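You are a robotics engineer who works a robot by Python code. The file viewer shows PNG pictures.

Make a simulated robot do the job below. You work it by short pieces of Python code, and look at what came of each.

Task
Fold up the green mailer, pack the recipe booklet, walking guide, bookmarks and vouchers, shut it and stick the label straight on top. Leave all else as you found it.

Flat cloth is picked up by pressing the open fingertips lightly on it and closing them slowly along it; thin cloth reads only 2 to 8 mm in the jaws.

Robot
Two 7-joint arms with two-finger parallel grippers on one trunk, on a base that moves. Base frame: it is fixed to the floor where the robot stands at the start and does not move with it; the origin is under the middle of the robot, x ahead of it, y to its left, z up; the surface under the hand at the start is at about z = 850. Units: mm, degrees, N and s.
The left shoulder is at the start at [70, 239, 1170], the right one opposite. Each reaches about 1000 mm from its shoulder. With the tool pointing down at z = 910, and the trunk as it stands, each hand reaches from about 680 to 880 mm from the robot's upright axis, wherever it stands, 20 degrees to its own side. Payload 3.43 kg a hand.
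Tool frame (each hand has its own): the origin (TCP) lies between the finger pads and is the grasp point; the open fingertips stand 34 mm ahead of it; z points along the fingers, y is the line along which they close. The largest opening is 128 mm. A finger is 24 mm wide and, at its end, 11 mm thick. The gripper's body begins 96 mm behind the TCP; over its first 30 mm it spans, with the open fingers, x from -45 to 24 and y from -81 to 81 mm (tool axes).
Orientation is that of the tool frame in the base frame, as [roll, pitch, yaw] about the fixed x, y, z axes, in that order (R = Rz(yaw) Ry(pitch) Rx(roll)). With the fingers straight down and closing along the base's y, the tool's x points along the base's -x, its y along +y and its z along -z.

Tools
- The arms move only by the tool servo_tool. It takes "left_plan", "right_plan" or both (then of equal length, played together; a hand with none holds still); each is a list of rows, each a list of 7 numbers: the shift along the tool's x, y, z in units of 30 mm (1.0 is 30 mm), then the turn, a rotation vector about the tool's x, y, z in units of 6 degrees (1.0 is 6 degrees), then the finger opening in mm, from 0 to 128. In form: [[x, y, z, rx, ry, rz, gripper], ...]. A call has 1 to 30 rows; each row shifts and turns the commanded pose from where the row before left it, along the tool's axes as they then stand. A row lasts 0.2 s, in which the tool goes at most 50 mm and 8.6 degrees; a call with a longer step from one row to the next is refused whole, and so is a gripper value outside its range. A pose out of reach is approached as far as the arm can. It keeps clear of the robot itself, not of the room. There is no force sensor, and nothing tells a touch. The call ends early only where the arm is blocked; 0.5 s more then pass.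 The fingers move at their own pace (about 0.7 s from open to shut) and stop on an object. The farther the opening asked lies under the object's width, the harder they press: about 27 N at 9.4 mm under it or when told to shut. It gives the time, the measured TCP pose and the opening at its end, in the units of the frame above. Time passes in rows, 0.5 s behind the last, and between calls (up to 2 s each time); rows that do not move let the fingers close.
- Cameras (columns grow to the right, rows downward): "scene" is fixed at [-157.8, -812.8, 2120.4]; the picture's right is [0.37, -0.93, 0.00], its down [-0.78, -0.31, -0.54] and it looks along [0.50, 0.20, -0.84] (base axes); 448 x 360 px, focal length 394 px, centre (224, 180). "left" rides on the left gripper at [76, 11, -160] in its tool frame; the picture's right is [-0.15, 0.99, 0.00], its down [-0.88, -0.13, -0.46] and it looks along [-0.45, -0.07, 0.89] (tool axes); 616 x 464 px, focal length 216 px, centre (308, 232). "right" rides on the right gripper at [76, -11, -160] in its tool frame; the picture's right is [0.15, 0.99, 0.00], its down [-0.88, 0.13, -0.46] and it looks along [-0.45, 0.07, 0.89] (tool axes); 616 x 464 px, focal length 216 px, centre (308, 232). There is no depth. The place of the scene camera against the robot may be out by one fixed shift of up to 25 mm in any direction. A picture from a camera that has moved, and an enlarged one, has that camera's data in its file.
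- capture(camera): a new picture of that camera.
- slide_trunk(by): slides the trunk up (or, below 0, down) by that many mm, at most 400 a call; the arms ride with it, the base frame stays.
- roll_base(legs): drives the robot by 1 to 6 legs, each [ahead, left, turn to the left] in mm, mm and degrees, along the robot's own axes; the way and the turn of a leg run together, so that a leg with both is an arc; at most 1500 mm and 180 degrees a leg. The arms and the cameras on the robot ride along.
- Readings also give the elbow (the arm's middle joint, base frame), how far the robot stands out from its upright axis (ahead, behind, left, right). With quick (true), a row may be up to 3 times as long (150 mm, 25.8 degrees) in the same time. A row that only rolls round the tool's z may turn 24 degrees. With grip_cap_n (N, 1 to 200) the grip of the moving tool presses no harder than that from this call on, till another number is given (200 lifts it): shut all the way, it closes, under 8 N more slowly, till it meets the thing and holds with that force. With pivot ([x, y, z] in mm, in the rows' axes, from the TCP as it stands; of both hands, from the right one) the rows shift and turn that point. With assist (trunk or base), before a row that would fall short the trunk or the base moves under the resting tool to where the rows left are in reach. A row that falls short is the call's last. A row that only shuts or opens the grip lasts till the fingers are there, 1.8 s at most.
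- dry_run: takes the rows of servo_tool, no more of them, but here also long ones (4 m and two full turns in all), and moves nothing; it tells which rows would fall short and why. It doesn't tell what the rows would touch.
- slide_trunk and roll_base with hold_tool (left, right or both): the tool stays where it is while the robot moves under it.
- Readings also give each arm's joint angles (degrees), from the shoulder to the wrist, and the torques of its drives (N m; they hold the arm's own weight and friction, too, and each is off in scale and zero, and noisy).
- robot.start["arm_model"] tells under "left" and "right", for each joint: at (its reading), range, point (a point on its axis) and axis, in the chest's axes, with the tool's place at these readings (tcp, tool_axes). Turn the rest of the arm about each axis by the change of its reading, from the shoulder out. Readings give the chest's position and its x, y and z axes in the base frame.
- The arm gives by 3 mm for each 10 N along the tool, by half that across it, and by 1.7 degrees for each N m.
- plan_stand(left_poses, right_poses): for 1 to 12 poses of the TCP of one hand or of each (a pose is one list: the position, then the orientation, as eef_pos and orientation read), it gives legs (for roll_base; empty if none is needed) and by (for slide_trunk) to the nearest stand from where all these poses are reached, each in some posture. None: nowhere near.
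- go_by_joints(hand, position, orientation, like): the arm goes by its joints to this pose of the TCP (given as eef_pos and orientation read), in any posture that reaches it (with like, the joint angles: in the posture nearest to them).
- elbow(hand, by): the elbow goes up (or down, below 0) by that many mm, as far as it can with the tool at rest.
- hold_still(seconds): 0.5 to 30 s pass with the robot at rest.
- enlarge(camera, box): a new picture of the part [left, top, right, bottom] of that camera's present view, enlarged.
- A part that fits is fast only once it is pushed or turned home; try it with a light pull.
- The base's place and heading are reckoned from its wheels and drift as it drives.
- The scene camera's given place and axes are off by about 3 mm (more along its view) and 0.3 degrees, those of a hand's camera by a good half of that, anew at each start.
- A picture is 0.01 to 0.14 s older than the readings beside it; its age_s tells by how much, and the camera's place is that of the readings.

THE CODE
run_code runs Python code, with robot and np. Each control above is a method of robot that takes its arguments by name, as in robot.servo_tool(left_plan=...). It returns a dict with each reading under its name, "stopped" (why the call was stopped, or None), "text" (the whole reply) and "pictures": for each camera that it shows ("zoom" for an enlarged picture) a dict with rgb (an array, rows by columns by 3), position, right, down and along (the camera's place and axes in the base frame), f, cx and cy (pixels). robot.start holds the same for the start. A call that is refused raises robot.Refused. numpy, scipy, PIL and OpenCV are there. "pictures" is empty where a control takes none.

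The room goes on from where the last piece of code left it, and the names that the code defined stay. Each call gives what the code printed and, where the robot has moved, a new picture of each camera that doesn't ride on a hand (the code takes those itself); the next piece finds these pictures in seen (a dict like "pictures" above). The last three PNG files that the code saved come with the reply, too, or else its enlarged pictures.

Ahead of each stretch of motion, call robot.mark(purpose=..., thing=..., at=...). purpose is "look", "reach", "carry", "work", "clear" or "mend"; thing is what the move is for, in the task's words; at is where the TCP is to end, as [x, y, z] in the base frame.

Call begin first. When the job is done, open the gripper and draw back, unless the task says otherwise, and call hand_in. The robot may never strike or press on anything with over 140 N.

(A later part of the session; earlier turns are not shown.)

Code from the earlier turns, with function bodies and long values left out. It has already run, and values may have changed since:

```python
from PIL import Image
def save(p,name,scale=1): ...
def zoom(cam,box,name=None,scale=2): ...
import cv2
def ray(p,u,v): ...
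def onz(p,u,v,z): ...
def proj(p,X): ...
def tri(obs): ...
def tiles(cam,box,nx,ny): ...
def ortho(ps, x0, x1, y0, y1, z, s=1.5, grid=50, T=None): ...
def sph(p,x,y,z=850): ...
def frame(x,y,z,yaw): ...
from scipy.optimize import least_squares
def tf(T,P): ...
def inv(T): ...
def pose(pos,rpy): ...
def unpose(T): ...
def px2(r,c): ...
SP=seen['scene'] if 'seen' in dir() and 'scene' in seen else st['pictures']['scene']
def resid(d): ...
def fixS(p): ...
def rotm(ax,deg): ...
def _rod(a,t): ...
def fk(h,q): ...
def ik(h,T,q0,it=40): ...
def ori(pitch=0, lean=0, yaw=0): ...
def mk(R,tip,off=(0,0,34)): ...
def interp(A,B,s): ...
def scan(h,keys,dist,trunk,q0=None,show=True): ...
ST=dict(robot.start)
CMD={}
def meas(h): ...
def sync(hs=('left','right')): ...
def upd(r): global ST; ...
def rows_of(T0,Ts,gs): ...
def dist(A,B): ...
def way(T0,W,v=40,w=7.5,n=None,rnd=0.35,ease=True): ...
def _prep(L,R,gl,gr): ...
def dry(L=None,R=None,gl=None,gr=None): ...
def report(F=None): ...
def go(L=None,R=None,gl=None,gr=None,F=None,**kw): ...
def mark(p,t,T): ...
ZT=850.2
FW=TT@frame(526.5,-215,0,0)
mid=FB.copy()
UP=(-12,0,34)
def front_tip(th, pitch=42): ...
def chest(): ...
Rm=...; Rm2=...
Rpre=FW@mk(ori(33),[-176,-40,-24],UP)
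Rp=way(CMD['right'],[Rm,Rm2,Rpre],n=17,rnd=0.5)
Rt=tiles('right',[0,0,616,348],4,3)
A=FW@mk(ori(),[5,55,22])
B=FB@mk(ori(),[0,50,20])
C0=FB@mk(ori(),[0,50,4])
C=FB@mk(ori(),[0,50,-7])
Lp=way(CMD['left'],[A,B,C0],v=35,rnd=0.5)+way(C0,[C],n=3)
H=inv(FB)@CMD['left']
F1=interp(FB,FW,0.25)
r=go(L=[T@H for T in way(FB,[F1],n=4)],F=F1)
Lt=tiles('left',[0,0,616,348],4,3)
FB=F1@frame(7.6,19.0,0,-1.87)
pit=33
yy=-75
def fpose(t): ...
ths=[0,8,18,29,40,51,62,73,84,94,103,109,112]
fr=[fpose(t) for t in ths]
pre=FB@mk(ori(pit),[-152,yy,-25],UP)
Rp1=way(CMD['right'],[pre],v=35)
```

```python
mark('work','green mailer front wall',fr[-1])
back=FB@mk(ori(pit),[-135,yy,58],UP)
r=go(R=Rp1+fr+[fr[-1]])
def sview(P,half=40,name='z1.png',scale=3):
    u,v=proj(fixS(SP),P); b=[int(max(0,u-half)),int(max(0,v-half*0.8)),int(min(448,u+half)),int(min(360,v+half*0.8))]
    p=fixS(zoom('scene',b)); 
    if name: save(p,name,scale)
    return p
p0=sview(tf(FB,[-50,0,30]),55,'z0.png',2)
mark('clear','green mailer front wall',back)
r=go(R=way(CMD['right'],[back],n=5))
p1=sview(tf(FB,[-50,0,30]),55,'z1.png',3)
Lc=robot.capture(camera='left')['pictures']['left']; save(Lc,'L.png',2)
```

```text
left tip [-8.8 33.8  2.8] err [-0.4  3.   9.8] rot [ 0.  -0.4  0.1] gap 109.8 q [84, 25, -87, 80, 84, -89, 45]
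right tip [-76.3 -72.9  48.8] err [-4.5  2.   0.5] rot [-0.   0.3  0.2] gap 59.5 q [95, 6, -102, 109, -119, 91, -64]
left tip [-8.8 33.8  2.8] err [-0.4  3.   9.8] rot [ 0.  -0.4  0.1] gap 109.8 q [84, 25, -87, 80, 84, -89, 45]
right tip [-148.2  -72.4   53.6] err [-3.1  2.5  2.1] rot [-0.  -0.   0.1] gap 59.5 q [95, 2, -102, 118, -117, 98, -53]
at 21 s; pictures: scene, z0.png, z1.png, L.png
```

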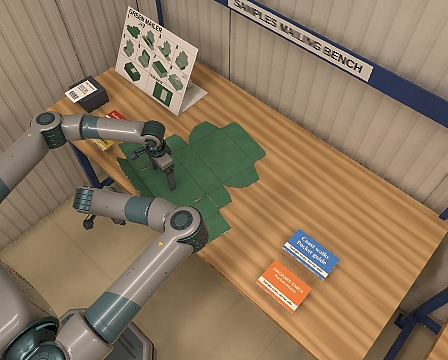

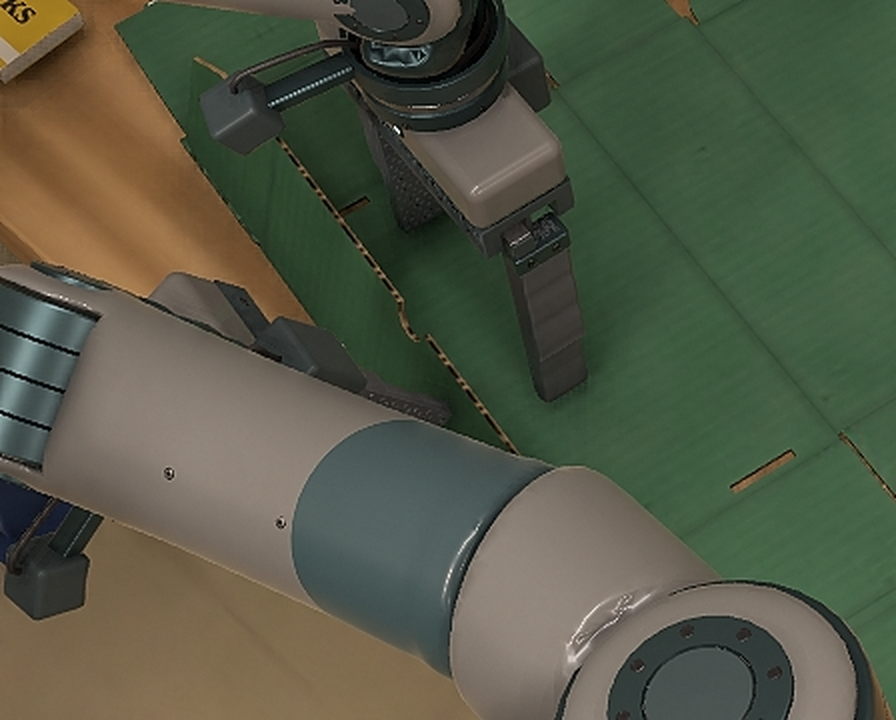

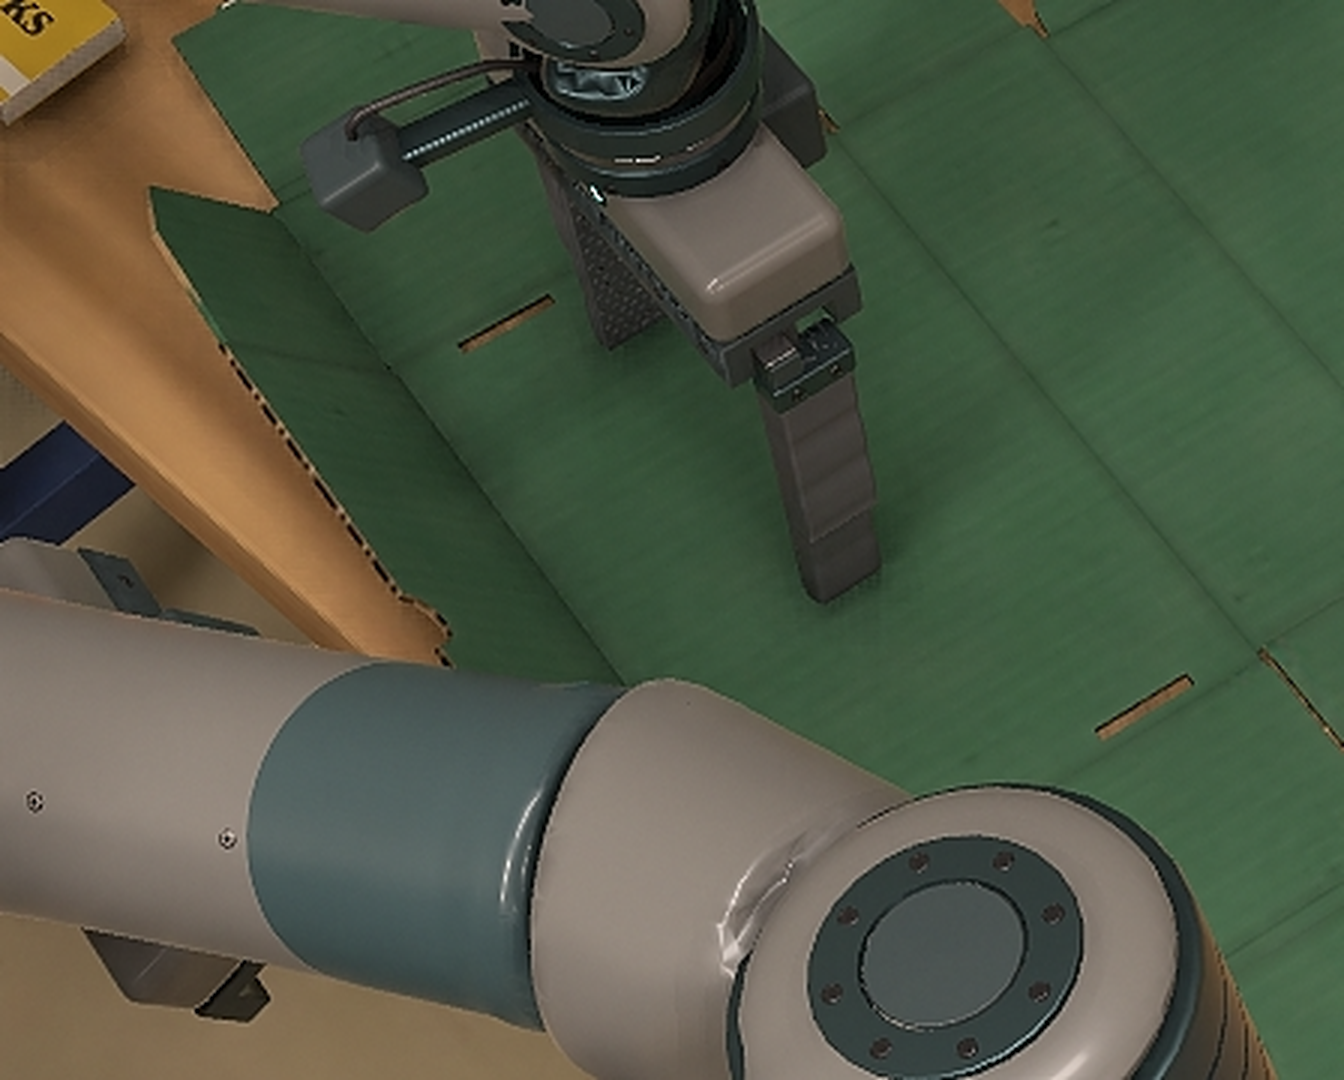

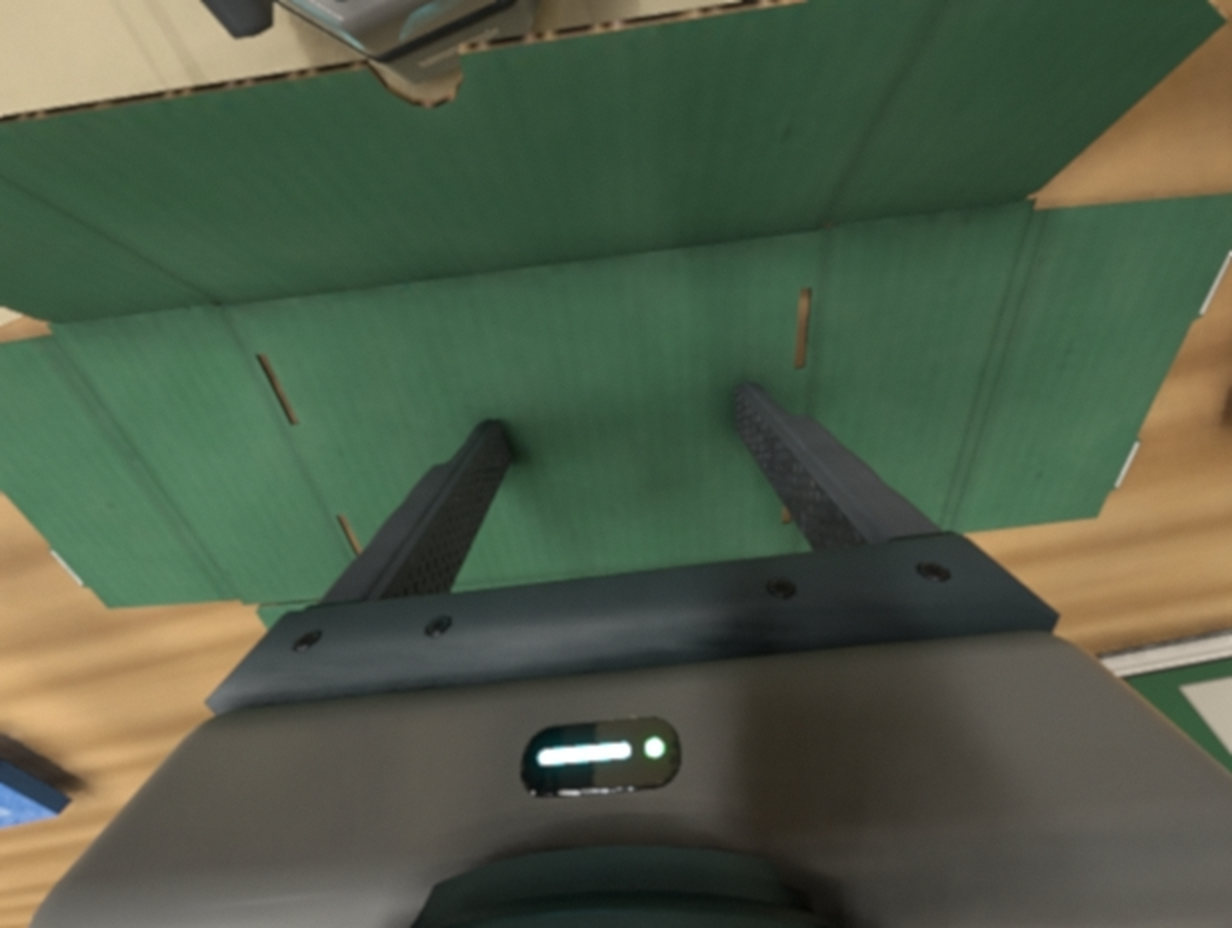

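```python
def hinge(p,ax,deg):
    T=np.eye(4);R=rotm(ax,deg);T[:3,:3]=R;T[:3,3]=np.array(p,float)-R@np.array(p,float);return T
HZ=1.5
def model(a):
    g=lambda k:a.get(k,0); P={}; I=np.eye(4)
    P['base']=(I,[(-82,-126),(82,-126),(82,126),(-82,126)])
    Tf=hinge((-82,0,HZ),(0,1,0),g('f')); Tb=hinge((82,0,HZ),(0,1,0),-g('b'))
    P['f']=(Tf,[(-82,-123),(-82,123),(-159.5,123),(-159.5,11),(-149,0),(-159.5,-11),(-159.5,-123)])
    P['b']=(Tb,[(82,-123),(82,123),(160,123),(160,-123)])
    Tl=Tb@hinge((160,0,HZ),(0,1,0),-g('l')); P['l']=(Tl,[(160,-115.5),(160,115.5),(320,115.5),(320,-115.5)])
    Tt=Tl@hinge((320,0,HZ),(0,1,0),-g('t')); P['t']=(Tt,[(320,-110.5),(320,110.5),(368,110.5),(385,104),(392,88),(392,-88),(385,-104),(368,-110.5)])
    for s,n in ((1,'L'),(-1,'R')):
        ear=[(84.5,123),(84.5,196),(89,200),(141.5,200),(154,176),(157,123)]
        P['fe'+n]=(Tf@hinge((0,s*123,HZ),(s,0,0),g('fe'+n)),[(-x,s*y) for x,y in ear])
        P['be'+n]=(Tb@hinge((0,s*123,HZ),(s,0,0),g('be'+n)),[(x,s*y) for x,y in ear])
        T1=hinge((0,s*126,HZ),(s,0,0),g('s'+n)); P['s'+n]=(T1,[(-83,s*126),(83,s*126),(83,s*204),(-83,s*204)])
        T2=T1@hinge((0,s*204,HZ),(s,0,0),g('r'+n)/2+g('dr'+n)); P['st'+n]=(T2,[(-78.5,s*204),(78.5,s*204),(78.5,s*210.5),(-78.5,s*210.5)])
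        T3=T2@hinge((0,s*210.5,HZ),(s,0,0),g('r'+n)/2-g('dr'+n))
        P['i'+n]=(T3,[(x,s*y) for x,y in [(-78.5,210.5),(78.5,210.5),(76,287),(58,287),(57,290),(29,290),(28,287),(-28,287),(-29,290),(-57,290),(-58,287),(-76,287)]])
        for sx in (1,-1): P['slot%s%d'%(n,sx)]=(I,[(sx*26.5,s*117),(sx*60.5,s*117),(sx*60.5,s*122),(sx*26.5,s*122)])
        P['d'+n]=(Tl@hinge((0,s*115.5,HZ),(s,0,0),g('d'+n)),[(x,s*y) for x,y in [(162,115.5),(166,130),(177,147),(196,163),(229,184.5),(288,184.5),(313,115.5)]])
    return P
def mpt(a,panel,x,y,z=3): return tf(model(a)[panel][0],[x,y,z])
def overlay(p,a,name,F=None,scale=2,z=3,only=None,extra=None):
    F=FB if F is None else F
    im=np.array(Image.fromarray(p['rgb'].astype(np.uint8)).resize((int(p['rgb'].shape[1]*scale),int(p['rgb'].shape[0]*scale)),Image.LANCZOS))
    polys=[tf(F@T,[(x,y,z) for x,y in poly]) for k,(T,poly) in model(a).items() if only is None or k in only]+(extra or [])
    for X in polys:
        for A,B in zip(X,np.roll(X,-1,0)):
            Q=A+np.linspace(0,1,12)[:,None]*(B-A); Q=Q[(Q-p['position'])@p['along']>15]
            if len(Q)>1: cv2.polylines(im,[np.clip((proj(p,Q)*scale-.5)*8,-1e5,1e5).round().astype(np.int32)],False,(255,0,255),1,cv2.LINE_AA,3)
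    if name: Image.fromarray(im).save(name)
    return im
def fitang(a,keys,obs,F=None,posefit=False):
    "obs: (picture,scale,u,v,panel,x,y,z)"
    F=FB if F is None else F
    def res(v):
        b=dict(a);b.update(zip(keys,v)); G=F@frame(v[-3],v[-2],0,v[-1]) if posefit else F; M=model(b); r=[]
        for p,s,u,w,pan,x,y,z in obs:
            X=tf(G@M[pan][0],[x,y,z]); r+=list((proj(p,X)-np.array([u,w])/s)*((X-p['position'])@p['along'])/p['f'])
        return r
    so=least_squares(res,[a.get(k,0) for k in keys]+([0,0,0] if posefit else [])); print('fit',dict(zip(keys+['x','y','yaw'],so.x.round(1).tolist())),'res mm',so.fun.round(1)); return so.x
print(fitang({'f':40},['f'],[(Lc,2,460,47,'f',-159.5,11,3),(Lc,2,365,67,'f',-159.5,-11,3)]))
print(fitang({'f':40},['f'],[(p1,3,150,188,'feL',-141.5,200,3),(p1,3,402,595,'f',-159.5,11,3)]))
print(fitang({'f':110},['f'],[(p0,2,402,298,'f',-159.5,11,1.5),(p0,2,428,338,'f',-159.5,-11,1.5)]))
overlay(Lc,{'f':40},'L.png'); overlay(p1,{'f':40},'z1.png',scale=3);
```

```text
fit {'f': 52.8} res mm [ 0.2  0.7  0.7 -0.7]
[52.78973155]
fit {'f': 51.2} res mm [ 0.2 -0.1  1.1  1.1]
[51.20394153]
fit {'f': 107.1} res mm [0.8 3.1 0.5 0.4]
[107.06617673]
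at 21 s; pictures: L.png, z1.png
```

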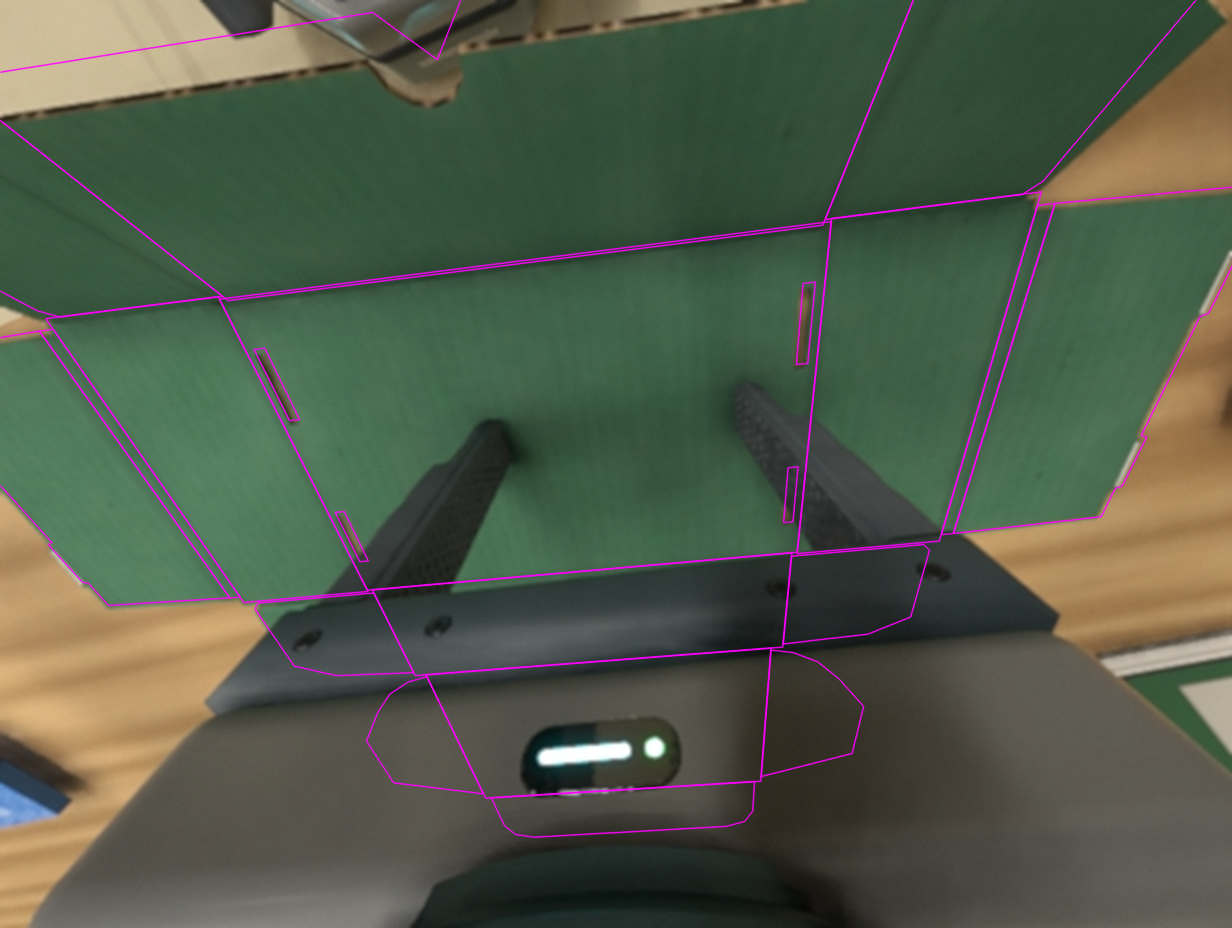

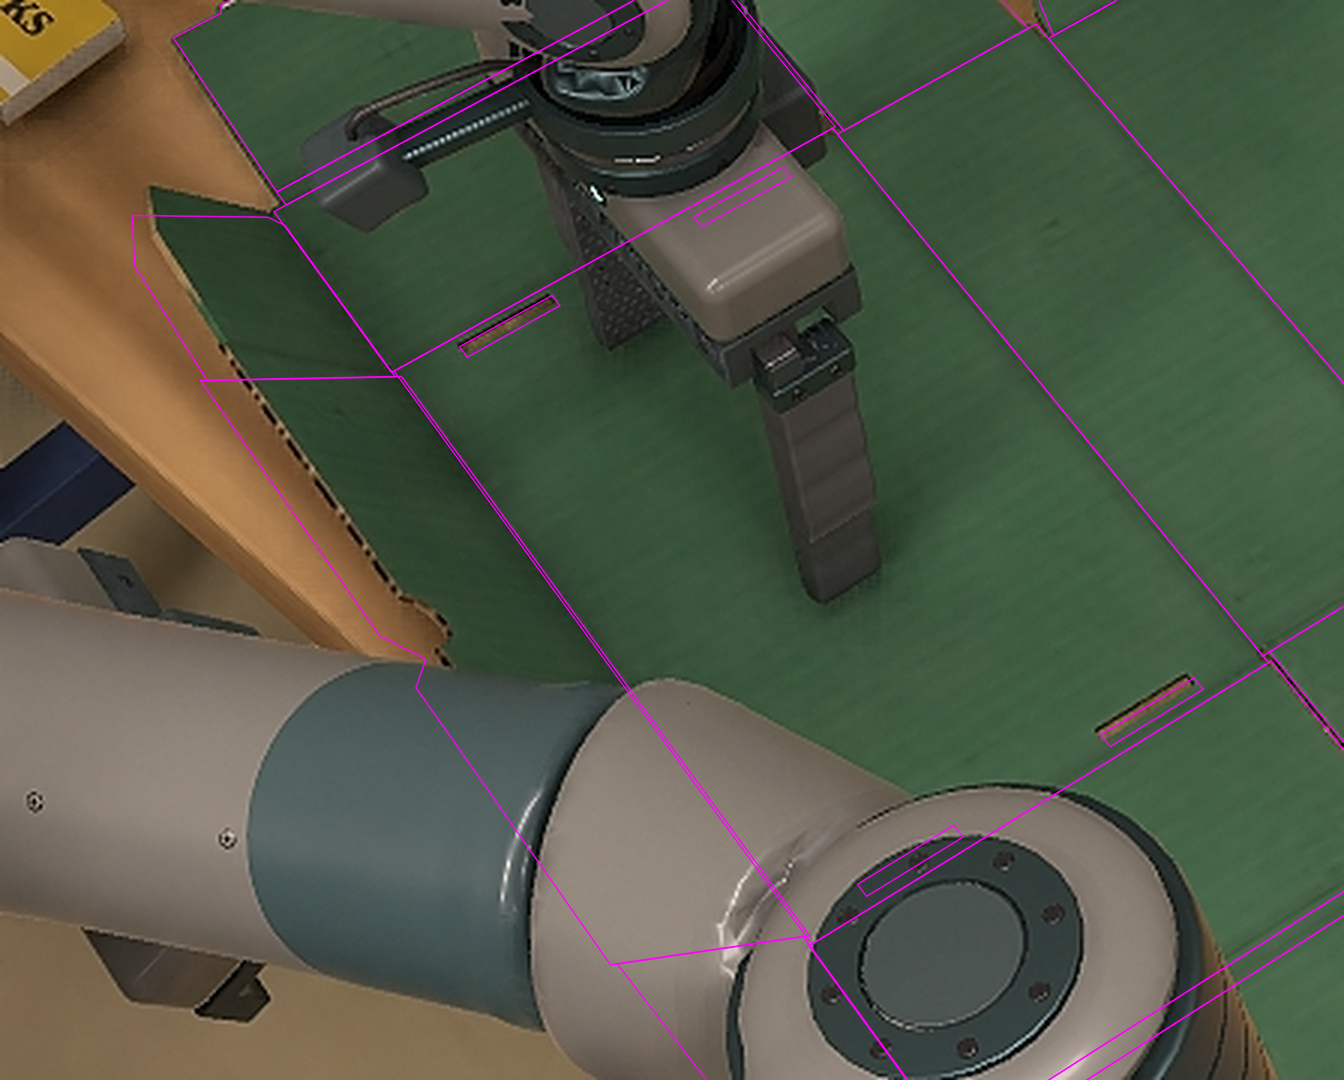

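```python
FW2=FW@frame(0,55,0,0)
A=FB@mk(ori(),[-12,32,9]); B=FB@mk(ori(),[-63.5,28,7])
Lp1=way(CMD['left'],[A,B],n=5,rnd=0.4)
H=inv(FB)@B; HR=mk(ori(pit),[-156,yy,46],UP)
Fs=way(FB,[FW2],n=9)
Rp1=way(CMD['right'],[FB@HR],n=5)
Lp=Lp1+[T@H for T in Fs]; Rp=Rp1+[T@HR for T in Fs]
dry(L=Lp,R=Rp)
mark('carry','green mailer',Lp[-1])
r=go(L=Lp,R=Rp,F=FW2)
Lt=tiles('left',[0,0,616,348],4,3)
Image.fromarray(ortho(Lt,-170,100,-280,290,3,2.7,T=FW2)).save('oL.png')
```

```text
DRY 14 every row is in reach
left tip [-66.3  30.2   9.2] err [-2.9  2.1  2.2] rot [ 0.2 -0.1 -0.2] gap 109.7 q [83, 27, -86, 107, 84, -92, 80]
right tip [-168.7  -74.6   40.8] err [-2.7  0.2  1.3] rot [ 0.3 -0.1  0.2] gap 59.5 q [95, 11, -106, 142, -124, 99, -49]
at 25 s; pictures: scene, oL.png
```

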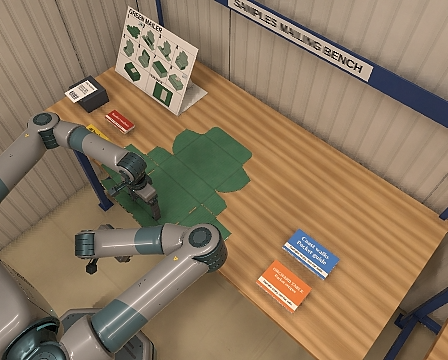

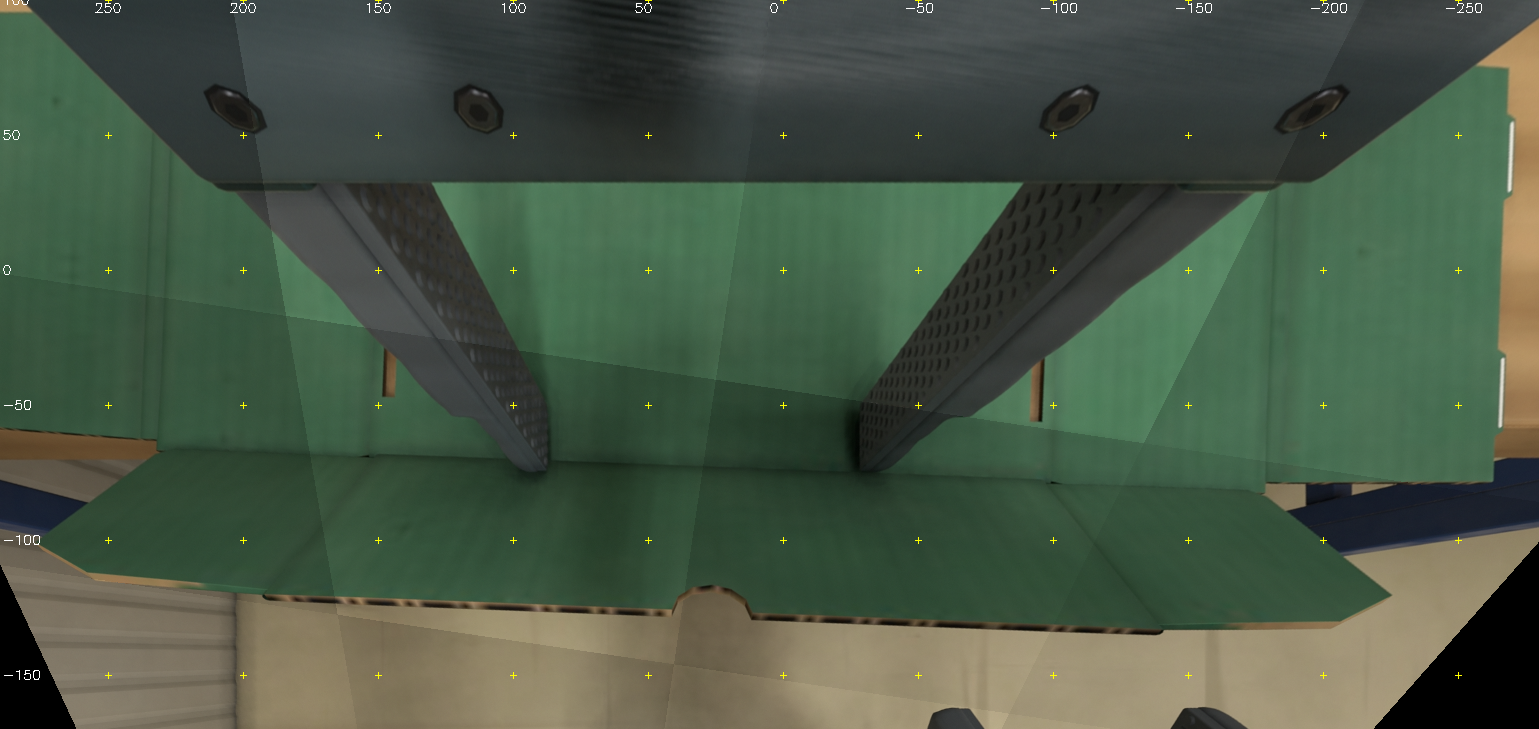

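```python
G=FW2@frame(-9,26,0,3)@frame(0,-26,0,0)
B=G@H
mark('carry','green mailer',B)
r=go(L=way(CMD['left'],[B],n=3),F=FW2)
Lt=tiles('left',[0,0,616,348],4,3)
Image.fromarray(ortho(Lt,-170,100,-280,290,3,2.7,T=FW2)).save('oL.png')
```

```text
left tip [-72.8  27.4   8.5] err [-0.5  2.6  1.5] rot [ 0.1 -0.3 -0.3] gap 110.1 q [83, 27, -86, 108, 83, -92, 84]
right tip [-168.6  -74.6   40.7] err [-2.6  0.3  1.2] rot [ 0.3 -0.1  0.2] gap 59.5 q [95, 11, -106, 142, -124, 99, -49]
at 26 s; pictures: scene, oL.png
```

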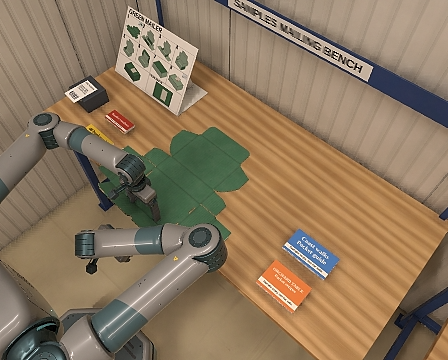

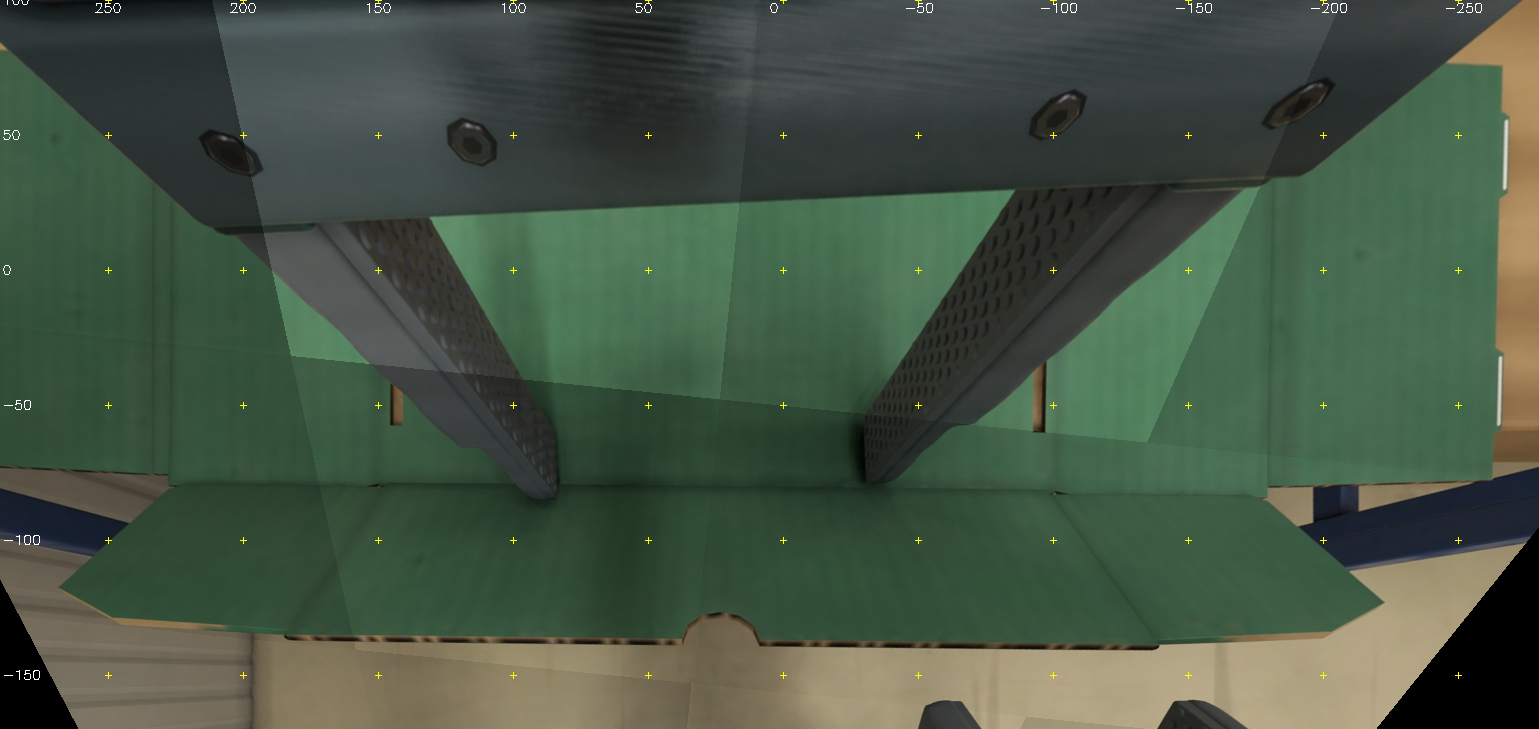

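```python
FB=FW2@frame(-0.2,23.4,0,-0.63)
A=FB@mk(ori(),[-35,20,20]); B=FB@mk(ori(),[28,50,20]); C0=FB@mk(ori(),[28,50,4]); C=FB@mk(ori(),[28,50,-7])
Lp=way(CMD['left'],[A,B,C0],v=35,rnd=0.7)+way(C0,[C],n=3)
yy=-80
def fpose(t):
    p=front_tip(t,pit)
    if t>180-pit: p=p+[0,24*np.sin(np.radians(t-180+pit))]
    return FB@mk(ori(pit),[p[0]+(3 if 60<t<140 else 0),yy,p[1]],UP)
ths=[52,62,75,88,101,114,127,138,147,153,155,155,155,155]
fr=[fpose(t) for t in ths]
Rp=way(CMD['right'],[fpose(44)],n=len(Lp))+fr
dry(L=Lp,R=Rp)
mark('work','green mailer front wall',fr[-1])
r=go(L=Lp,R=Rp)
p0=sview(tf(FB,[-50,0,30]),55,'z0.png',2)
Lc0=robot.capture(camera='left')['pictures']['left']; overlay(Lc0,{'f':155},'L0.png');
```

```text
DRY 22 every row is in reach
left tip [27.5 51.2  2.9] err [-0.5  1.2  9.9] rot [ 0.  -0.1  0.2] gap 109.8 q [83, 28, -86, 89, 84, -90, 61]
right tip [-42.4 -78.6  30.9] err [-2.3  1.4  6.9] rot [ 0.  -0.7  0.1] gap 59.7 q [95, 15, -106, 122, -126, 86, -68]
at 31 s; pictures: scene, z0.png, L0.png
```

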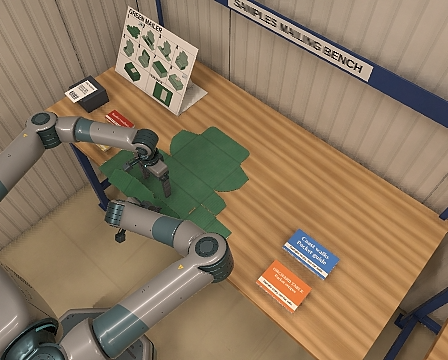

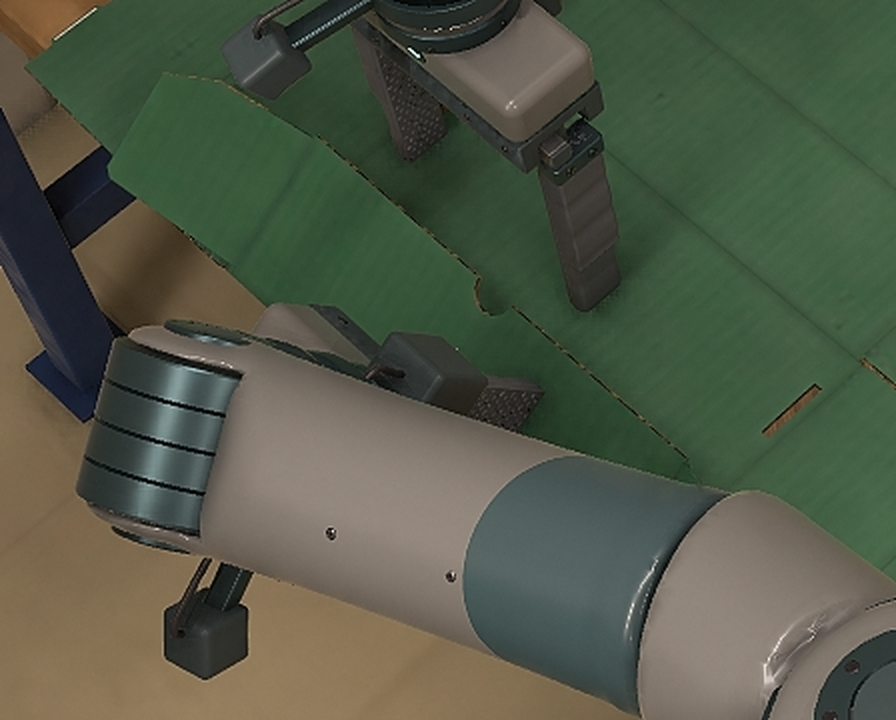

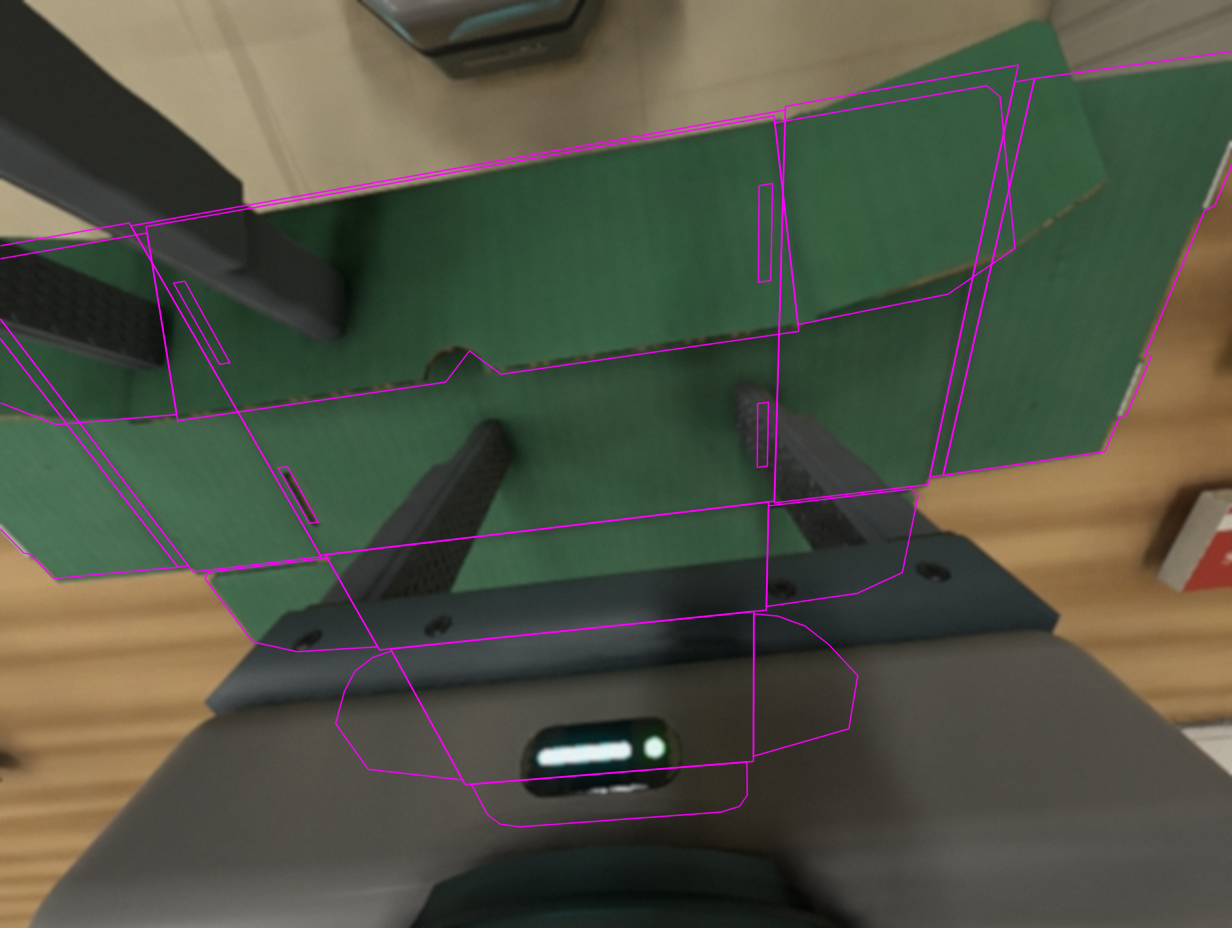

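```python
PAD=lambda s,g:(0,s*g/2,34)
Rfl=ori(0,-5)
pre=FB@mk(Rfl,[115,-208,12],PAD(-1,60))
W=[fpose(130),fpose(100),FB@mk(ori(25),[-100,-95,100]),FB@mk(ori(5,-3),[40,-165,110]),FB@mk(Rfl,[115,-208,45],PAD(-1,60)),pre]
Rp=way(CMD['right'],W,v=35,rnd=0.5)
dry(R=Rp)
mark('reach','green mailer back ear',pre)
r=go(R=Rp)
Lc=robot.capture(camera='left')['pictures']['left']; overlay(Lc,{'f':85},'L.png');
p1=sview(tf(FB,[0,0,30]),65,None); overlay(p1,{'f':85},'z1.png',scale=3);
Rt=tiles('right',[0,0,616,348],4,3)
Image.fromarray(ortho(Rt,20,200,-300,-60,3,5,grid=10,T=FB)).save('oR.png')
```

```text
DRY 13 every row is in reach
left tip [27.7 51.1  2.9] err [-0.3  1.1  9.9] rot [-0.  -0.   0.3] gap 109.6 q [83, 28, -86, 90, 84, -90, 62]
right tip [ 111.5 -177.7   16.1] err [-3.4  0.4  1.5] rot [ 0.   0.1 -0.1] gap 59.3 q [89, 20, -94, 68, -86, 82, -132]
at 34 s; pictures: scene, L.png, z1.png, oR.png
```

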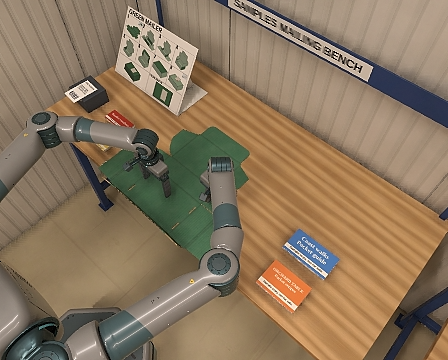

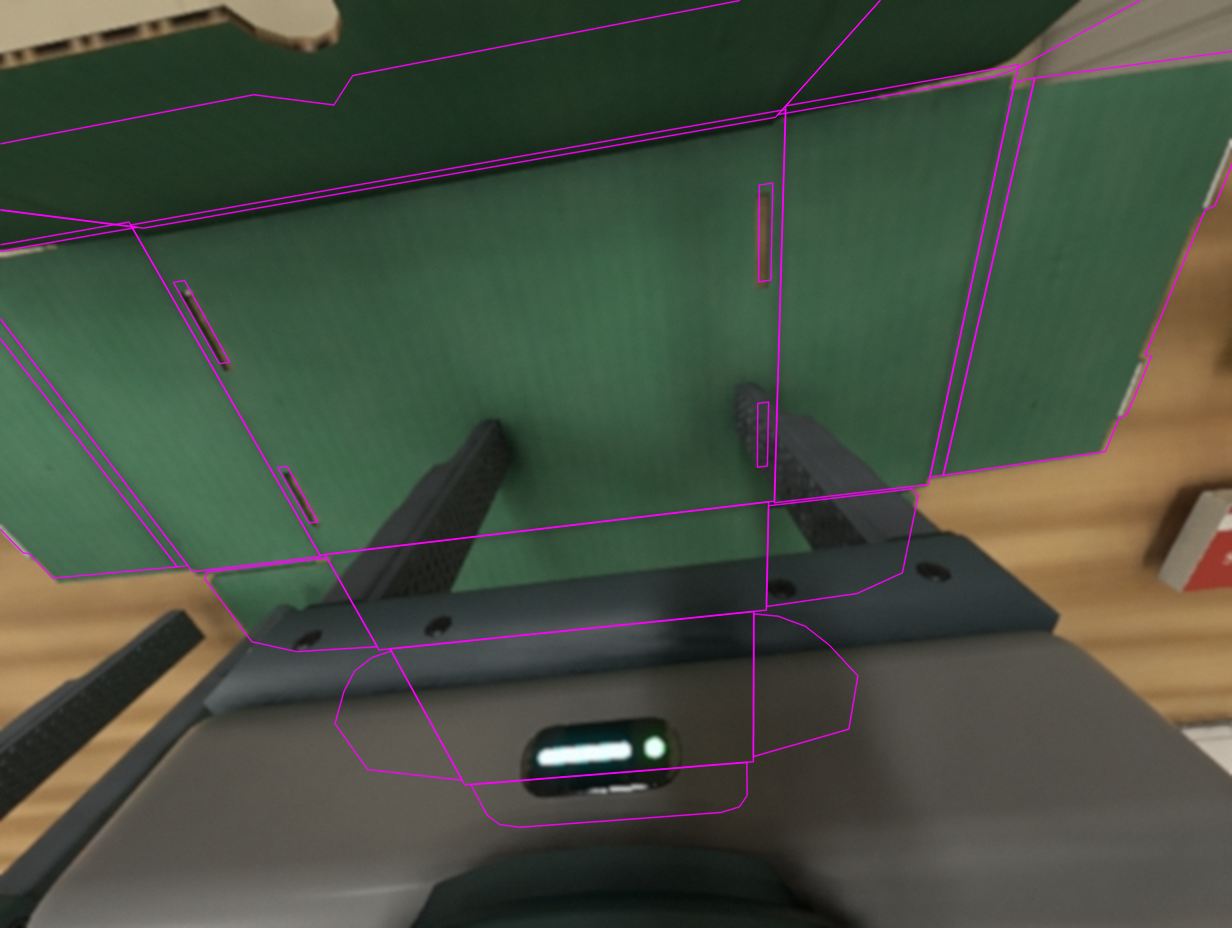

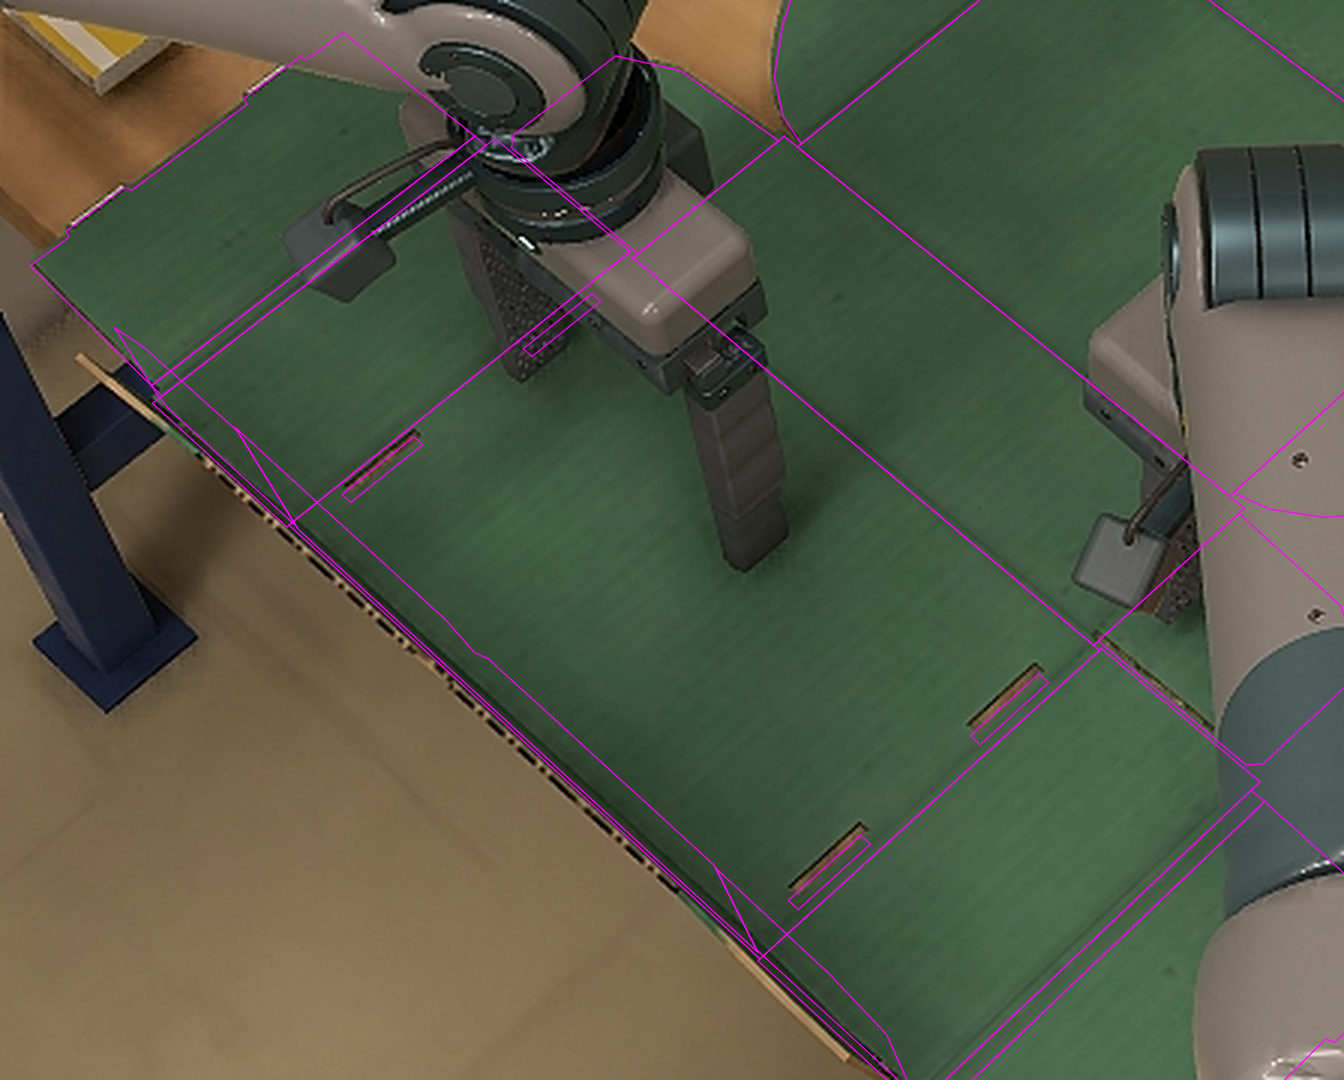

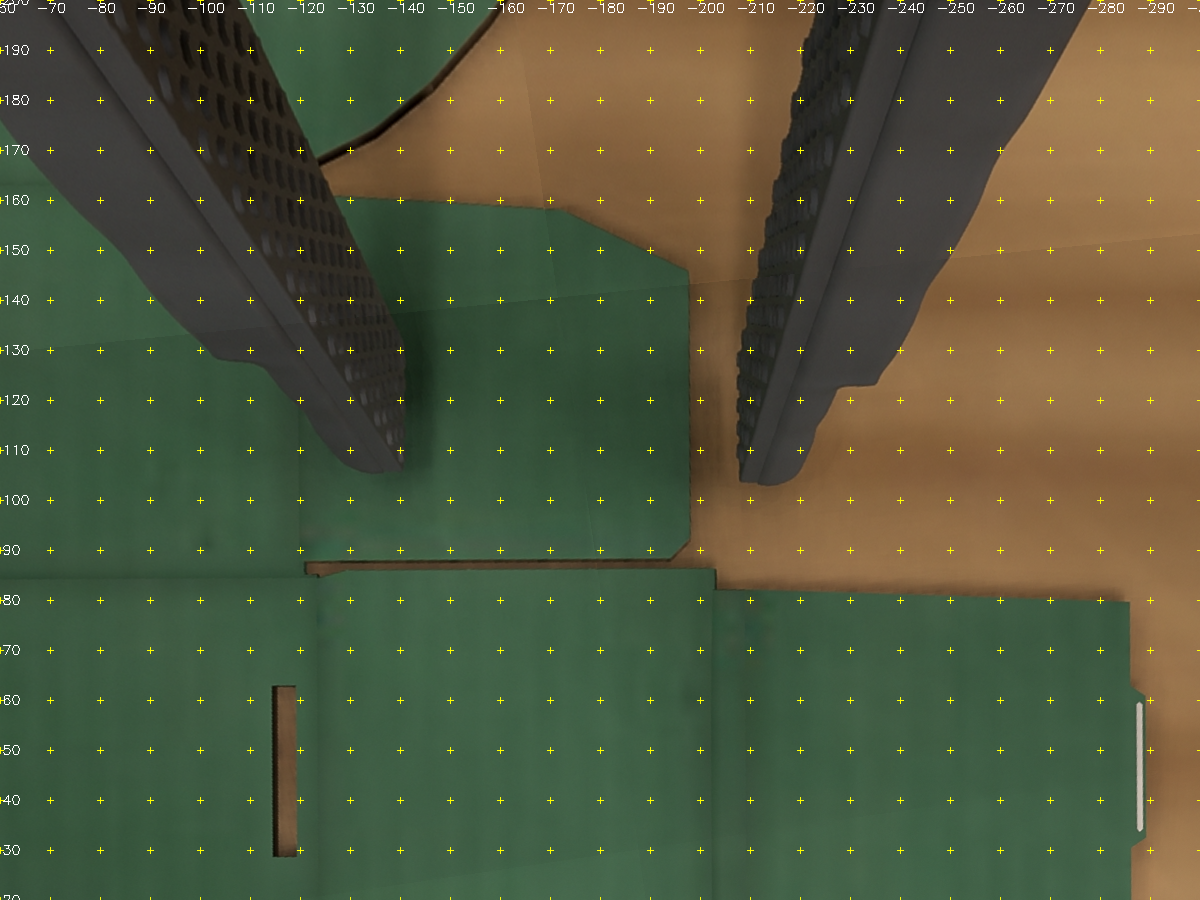

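```python
FB=FB@frame(2.3,1.8,0,0)
fitang({'f':75},['f'],[(Lc,2,225,8,'f',-159.5,-11,1.5),(Lc,2,305,45,'f',-149,0,3)])
fitang({'f':75},['f','feL'],[(p1,3,80,355,'feL',-141.5,200,1.5),(p1,3,200,458,'f',-159.5,123,1.5),(p1,3,680,890,'f',-159.5,-123,1.5)])
report(FB)
Rc=robot.capture(camera='right')['pictures']['right']
M=meas('right'); print(tf(inv(FB),Rc['position']), tf(inv(FB)@M,[[12,-30,34],[-12,-30,34],[12,30,34]]))
for P in ([12,-29.7,34],[-12,-29.7,34],[12,29.7,34]): print(tf(inv(FB@frame(-2.3,-1.8,0,0)),onz(Rc,*proj(Rc,tf(M,P)),ZT+3)).round(1))
print(ST['right_joint torques'])
```

```text
fit {'f': 73.0} res mm [ 2.1 -0.9  4.6 -0.6]
fit {'f': 73.7, 'feL': -3.2} res mm [ 0.2  0.2  0.6 -1.2 -0.3  1.5]
left tip [25.4 49.3  2.9] err [-0.3  1.1  9.9] rot [-0.  -0.   0.3] gap 109.6 q [83, 28, -86, 90, 84, -90, 62]
right tip [ 109.2 -179.5   16.1] err [-3.4  0.4  1.5] rot [ 0.   0.1 -0.1] gap 59.3 q [89, 20, -94, 68, -86, 82, -132]
[  32.13919862 -207.23398268  210.4       ] [[  97.19761715 -209.36250794   13.53570749]
 [ 121.19756269 -209.39182942   13.49381961]
 [  97.27976894 -149.59088181   18.76504409]]
[ 103.  -207.4    3. ]
[ 128.3 -207.4    3. ]
[ 104.9 -143.4    3. ]
[21.1, 0.1, 12.58, 1.74, -0.06, -0.26, -0.1]
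at 34 s; pictures: none, as the robot has not moved
```

```python
eR=np.array([-3.0,0.5,1.5])
def flip(ph):
    c=np.interp(ph,[0,30,90,130,160],[2.3,2.8,3.5,3,3]); ln=np.interp(ph,[0,20,90,160],[5,5,14,25]); t=np.radians(ph)
    p=np.array([115,-122.5,1.5])+(78-c)*np.array([0,-np.cos(t),np.sin(t)])-0.7*np.array([0,np.sin(t),np.cos(t)])
    return FB@mk(ori(0,-ln),p-eR,PAD(-1,60))
a0=FB@mk(Rfl,np.array([115,-205,2.5])-eR,PAD(-1,60)); a1=FB@mk(Rfl,np.array([115,-203.5,-0.7])-eR,PAD(-1,60)); a2=FB@mk(Rfl,np.array([115,-200.5,-0.7])-eR,PAD(-1,60)); a3=FB@mk(Rfl,np.array([115,-198.2,-0.5])-eR,PAD(-1,60))
Rp=[a0,a1,a1,a2,a3,a3]+[flip(p) for p in (3,8,15,24,34,45,56,67,78,89,100,111,122,133,144,154,160)]
dry(R=Rp)
mark('work','green mailer back ear',Rp[-1])
r=go(R=Rp)
Rc=robot.capture(camera='right')['pictures']['right']; overlay(Rc,{'f':73,'beR':160},'R.png');
p1=sview(tf(FB,[80,-80,30]),45,'z1.png',2)
```

```text
DRY 23 every row is in reach
left tip [25.5 49.3  2.9] err [-0.2  1.1  9.9] rot [-0.  -0.   0.3] gap 109.6 q [83, 28, -86, 90, 84, -91, 62]
right tip [115.1 -25.6  41.3] err [-3.   0.   2.3] rot [-0.1 -0.1 -0.1] gap 59.3 q [86, 12, -86, 61, -79, 72, -133]
at 39 s; pictures: scene, R.png, z1.png
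```

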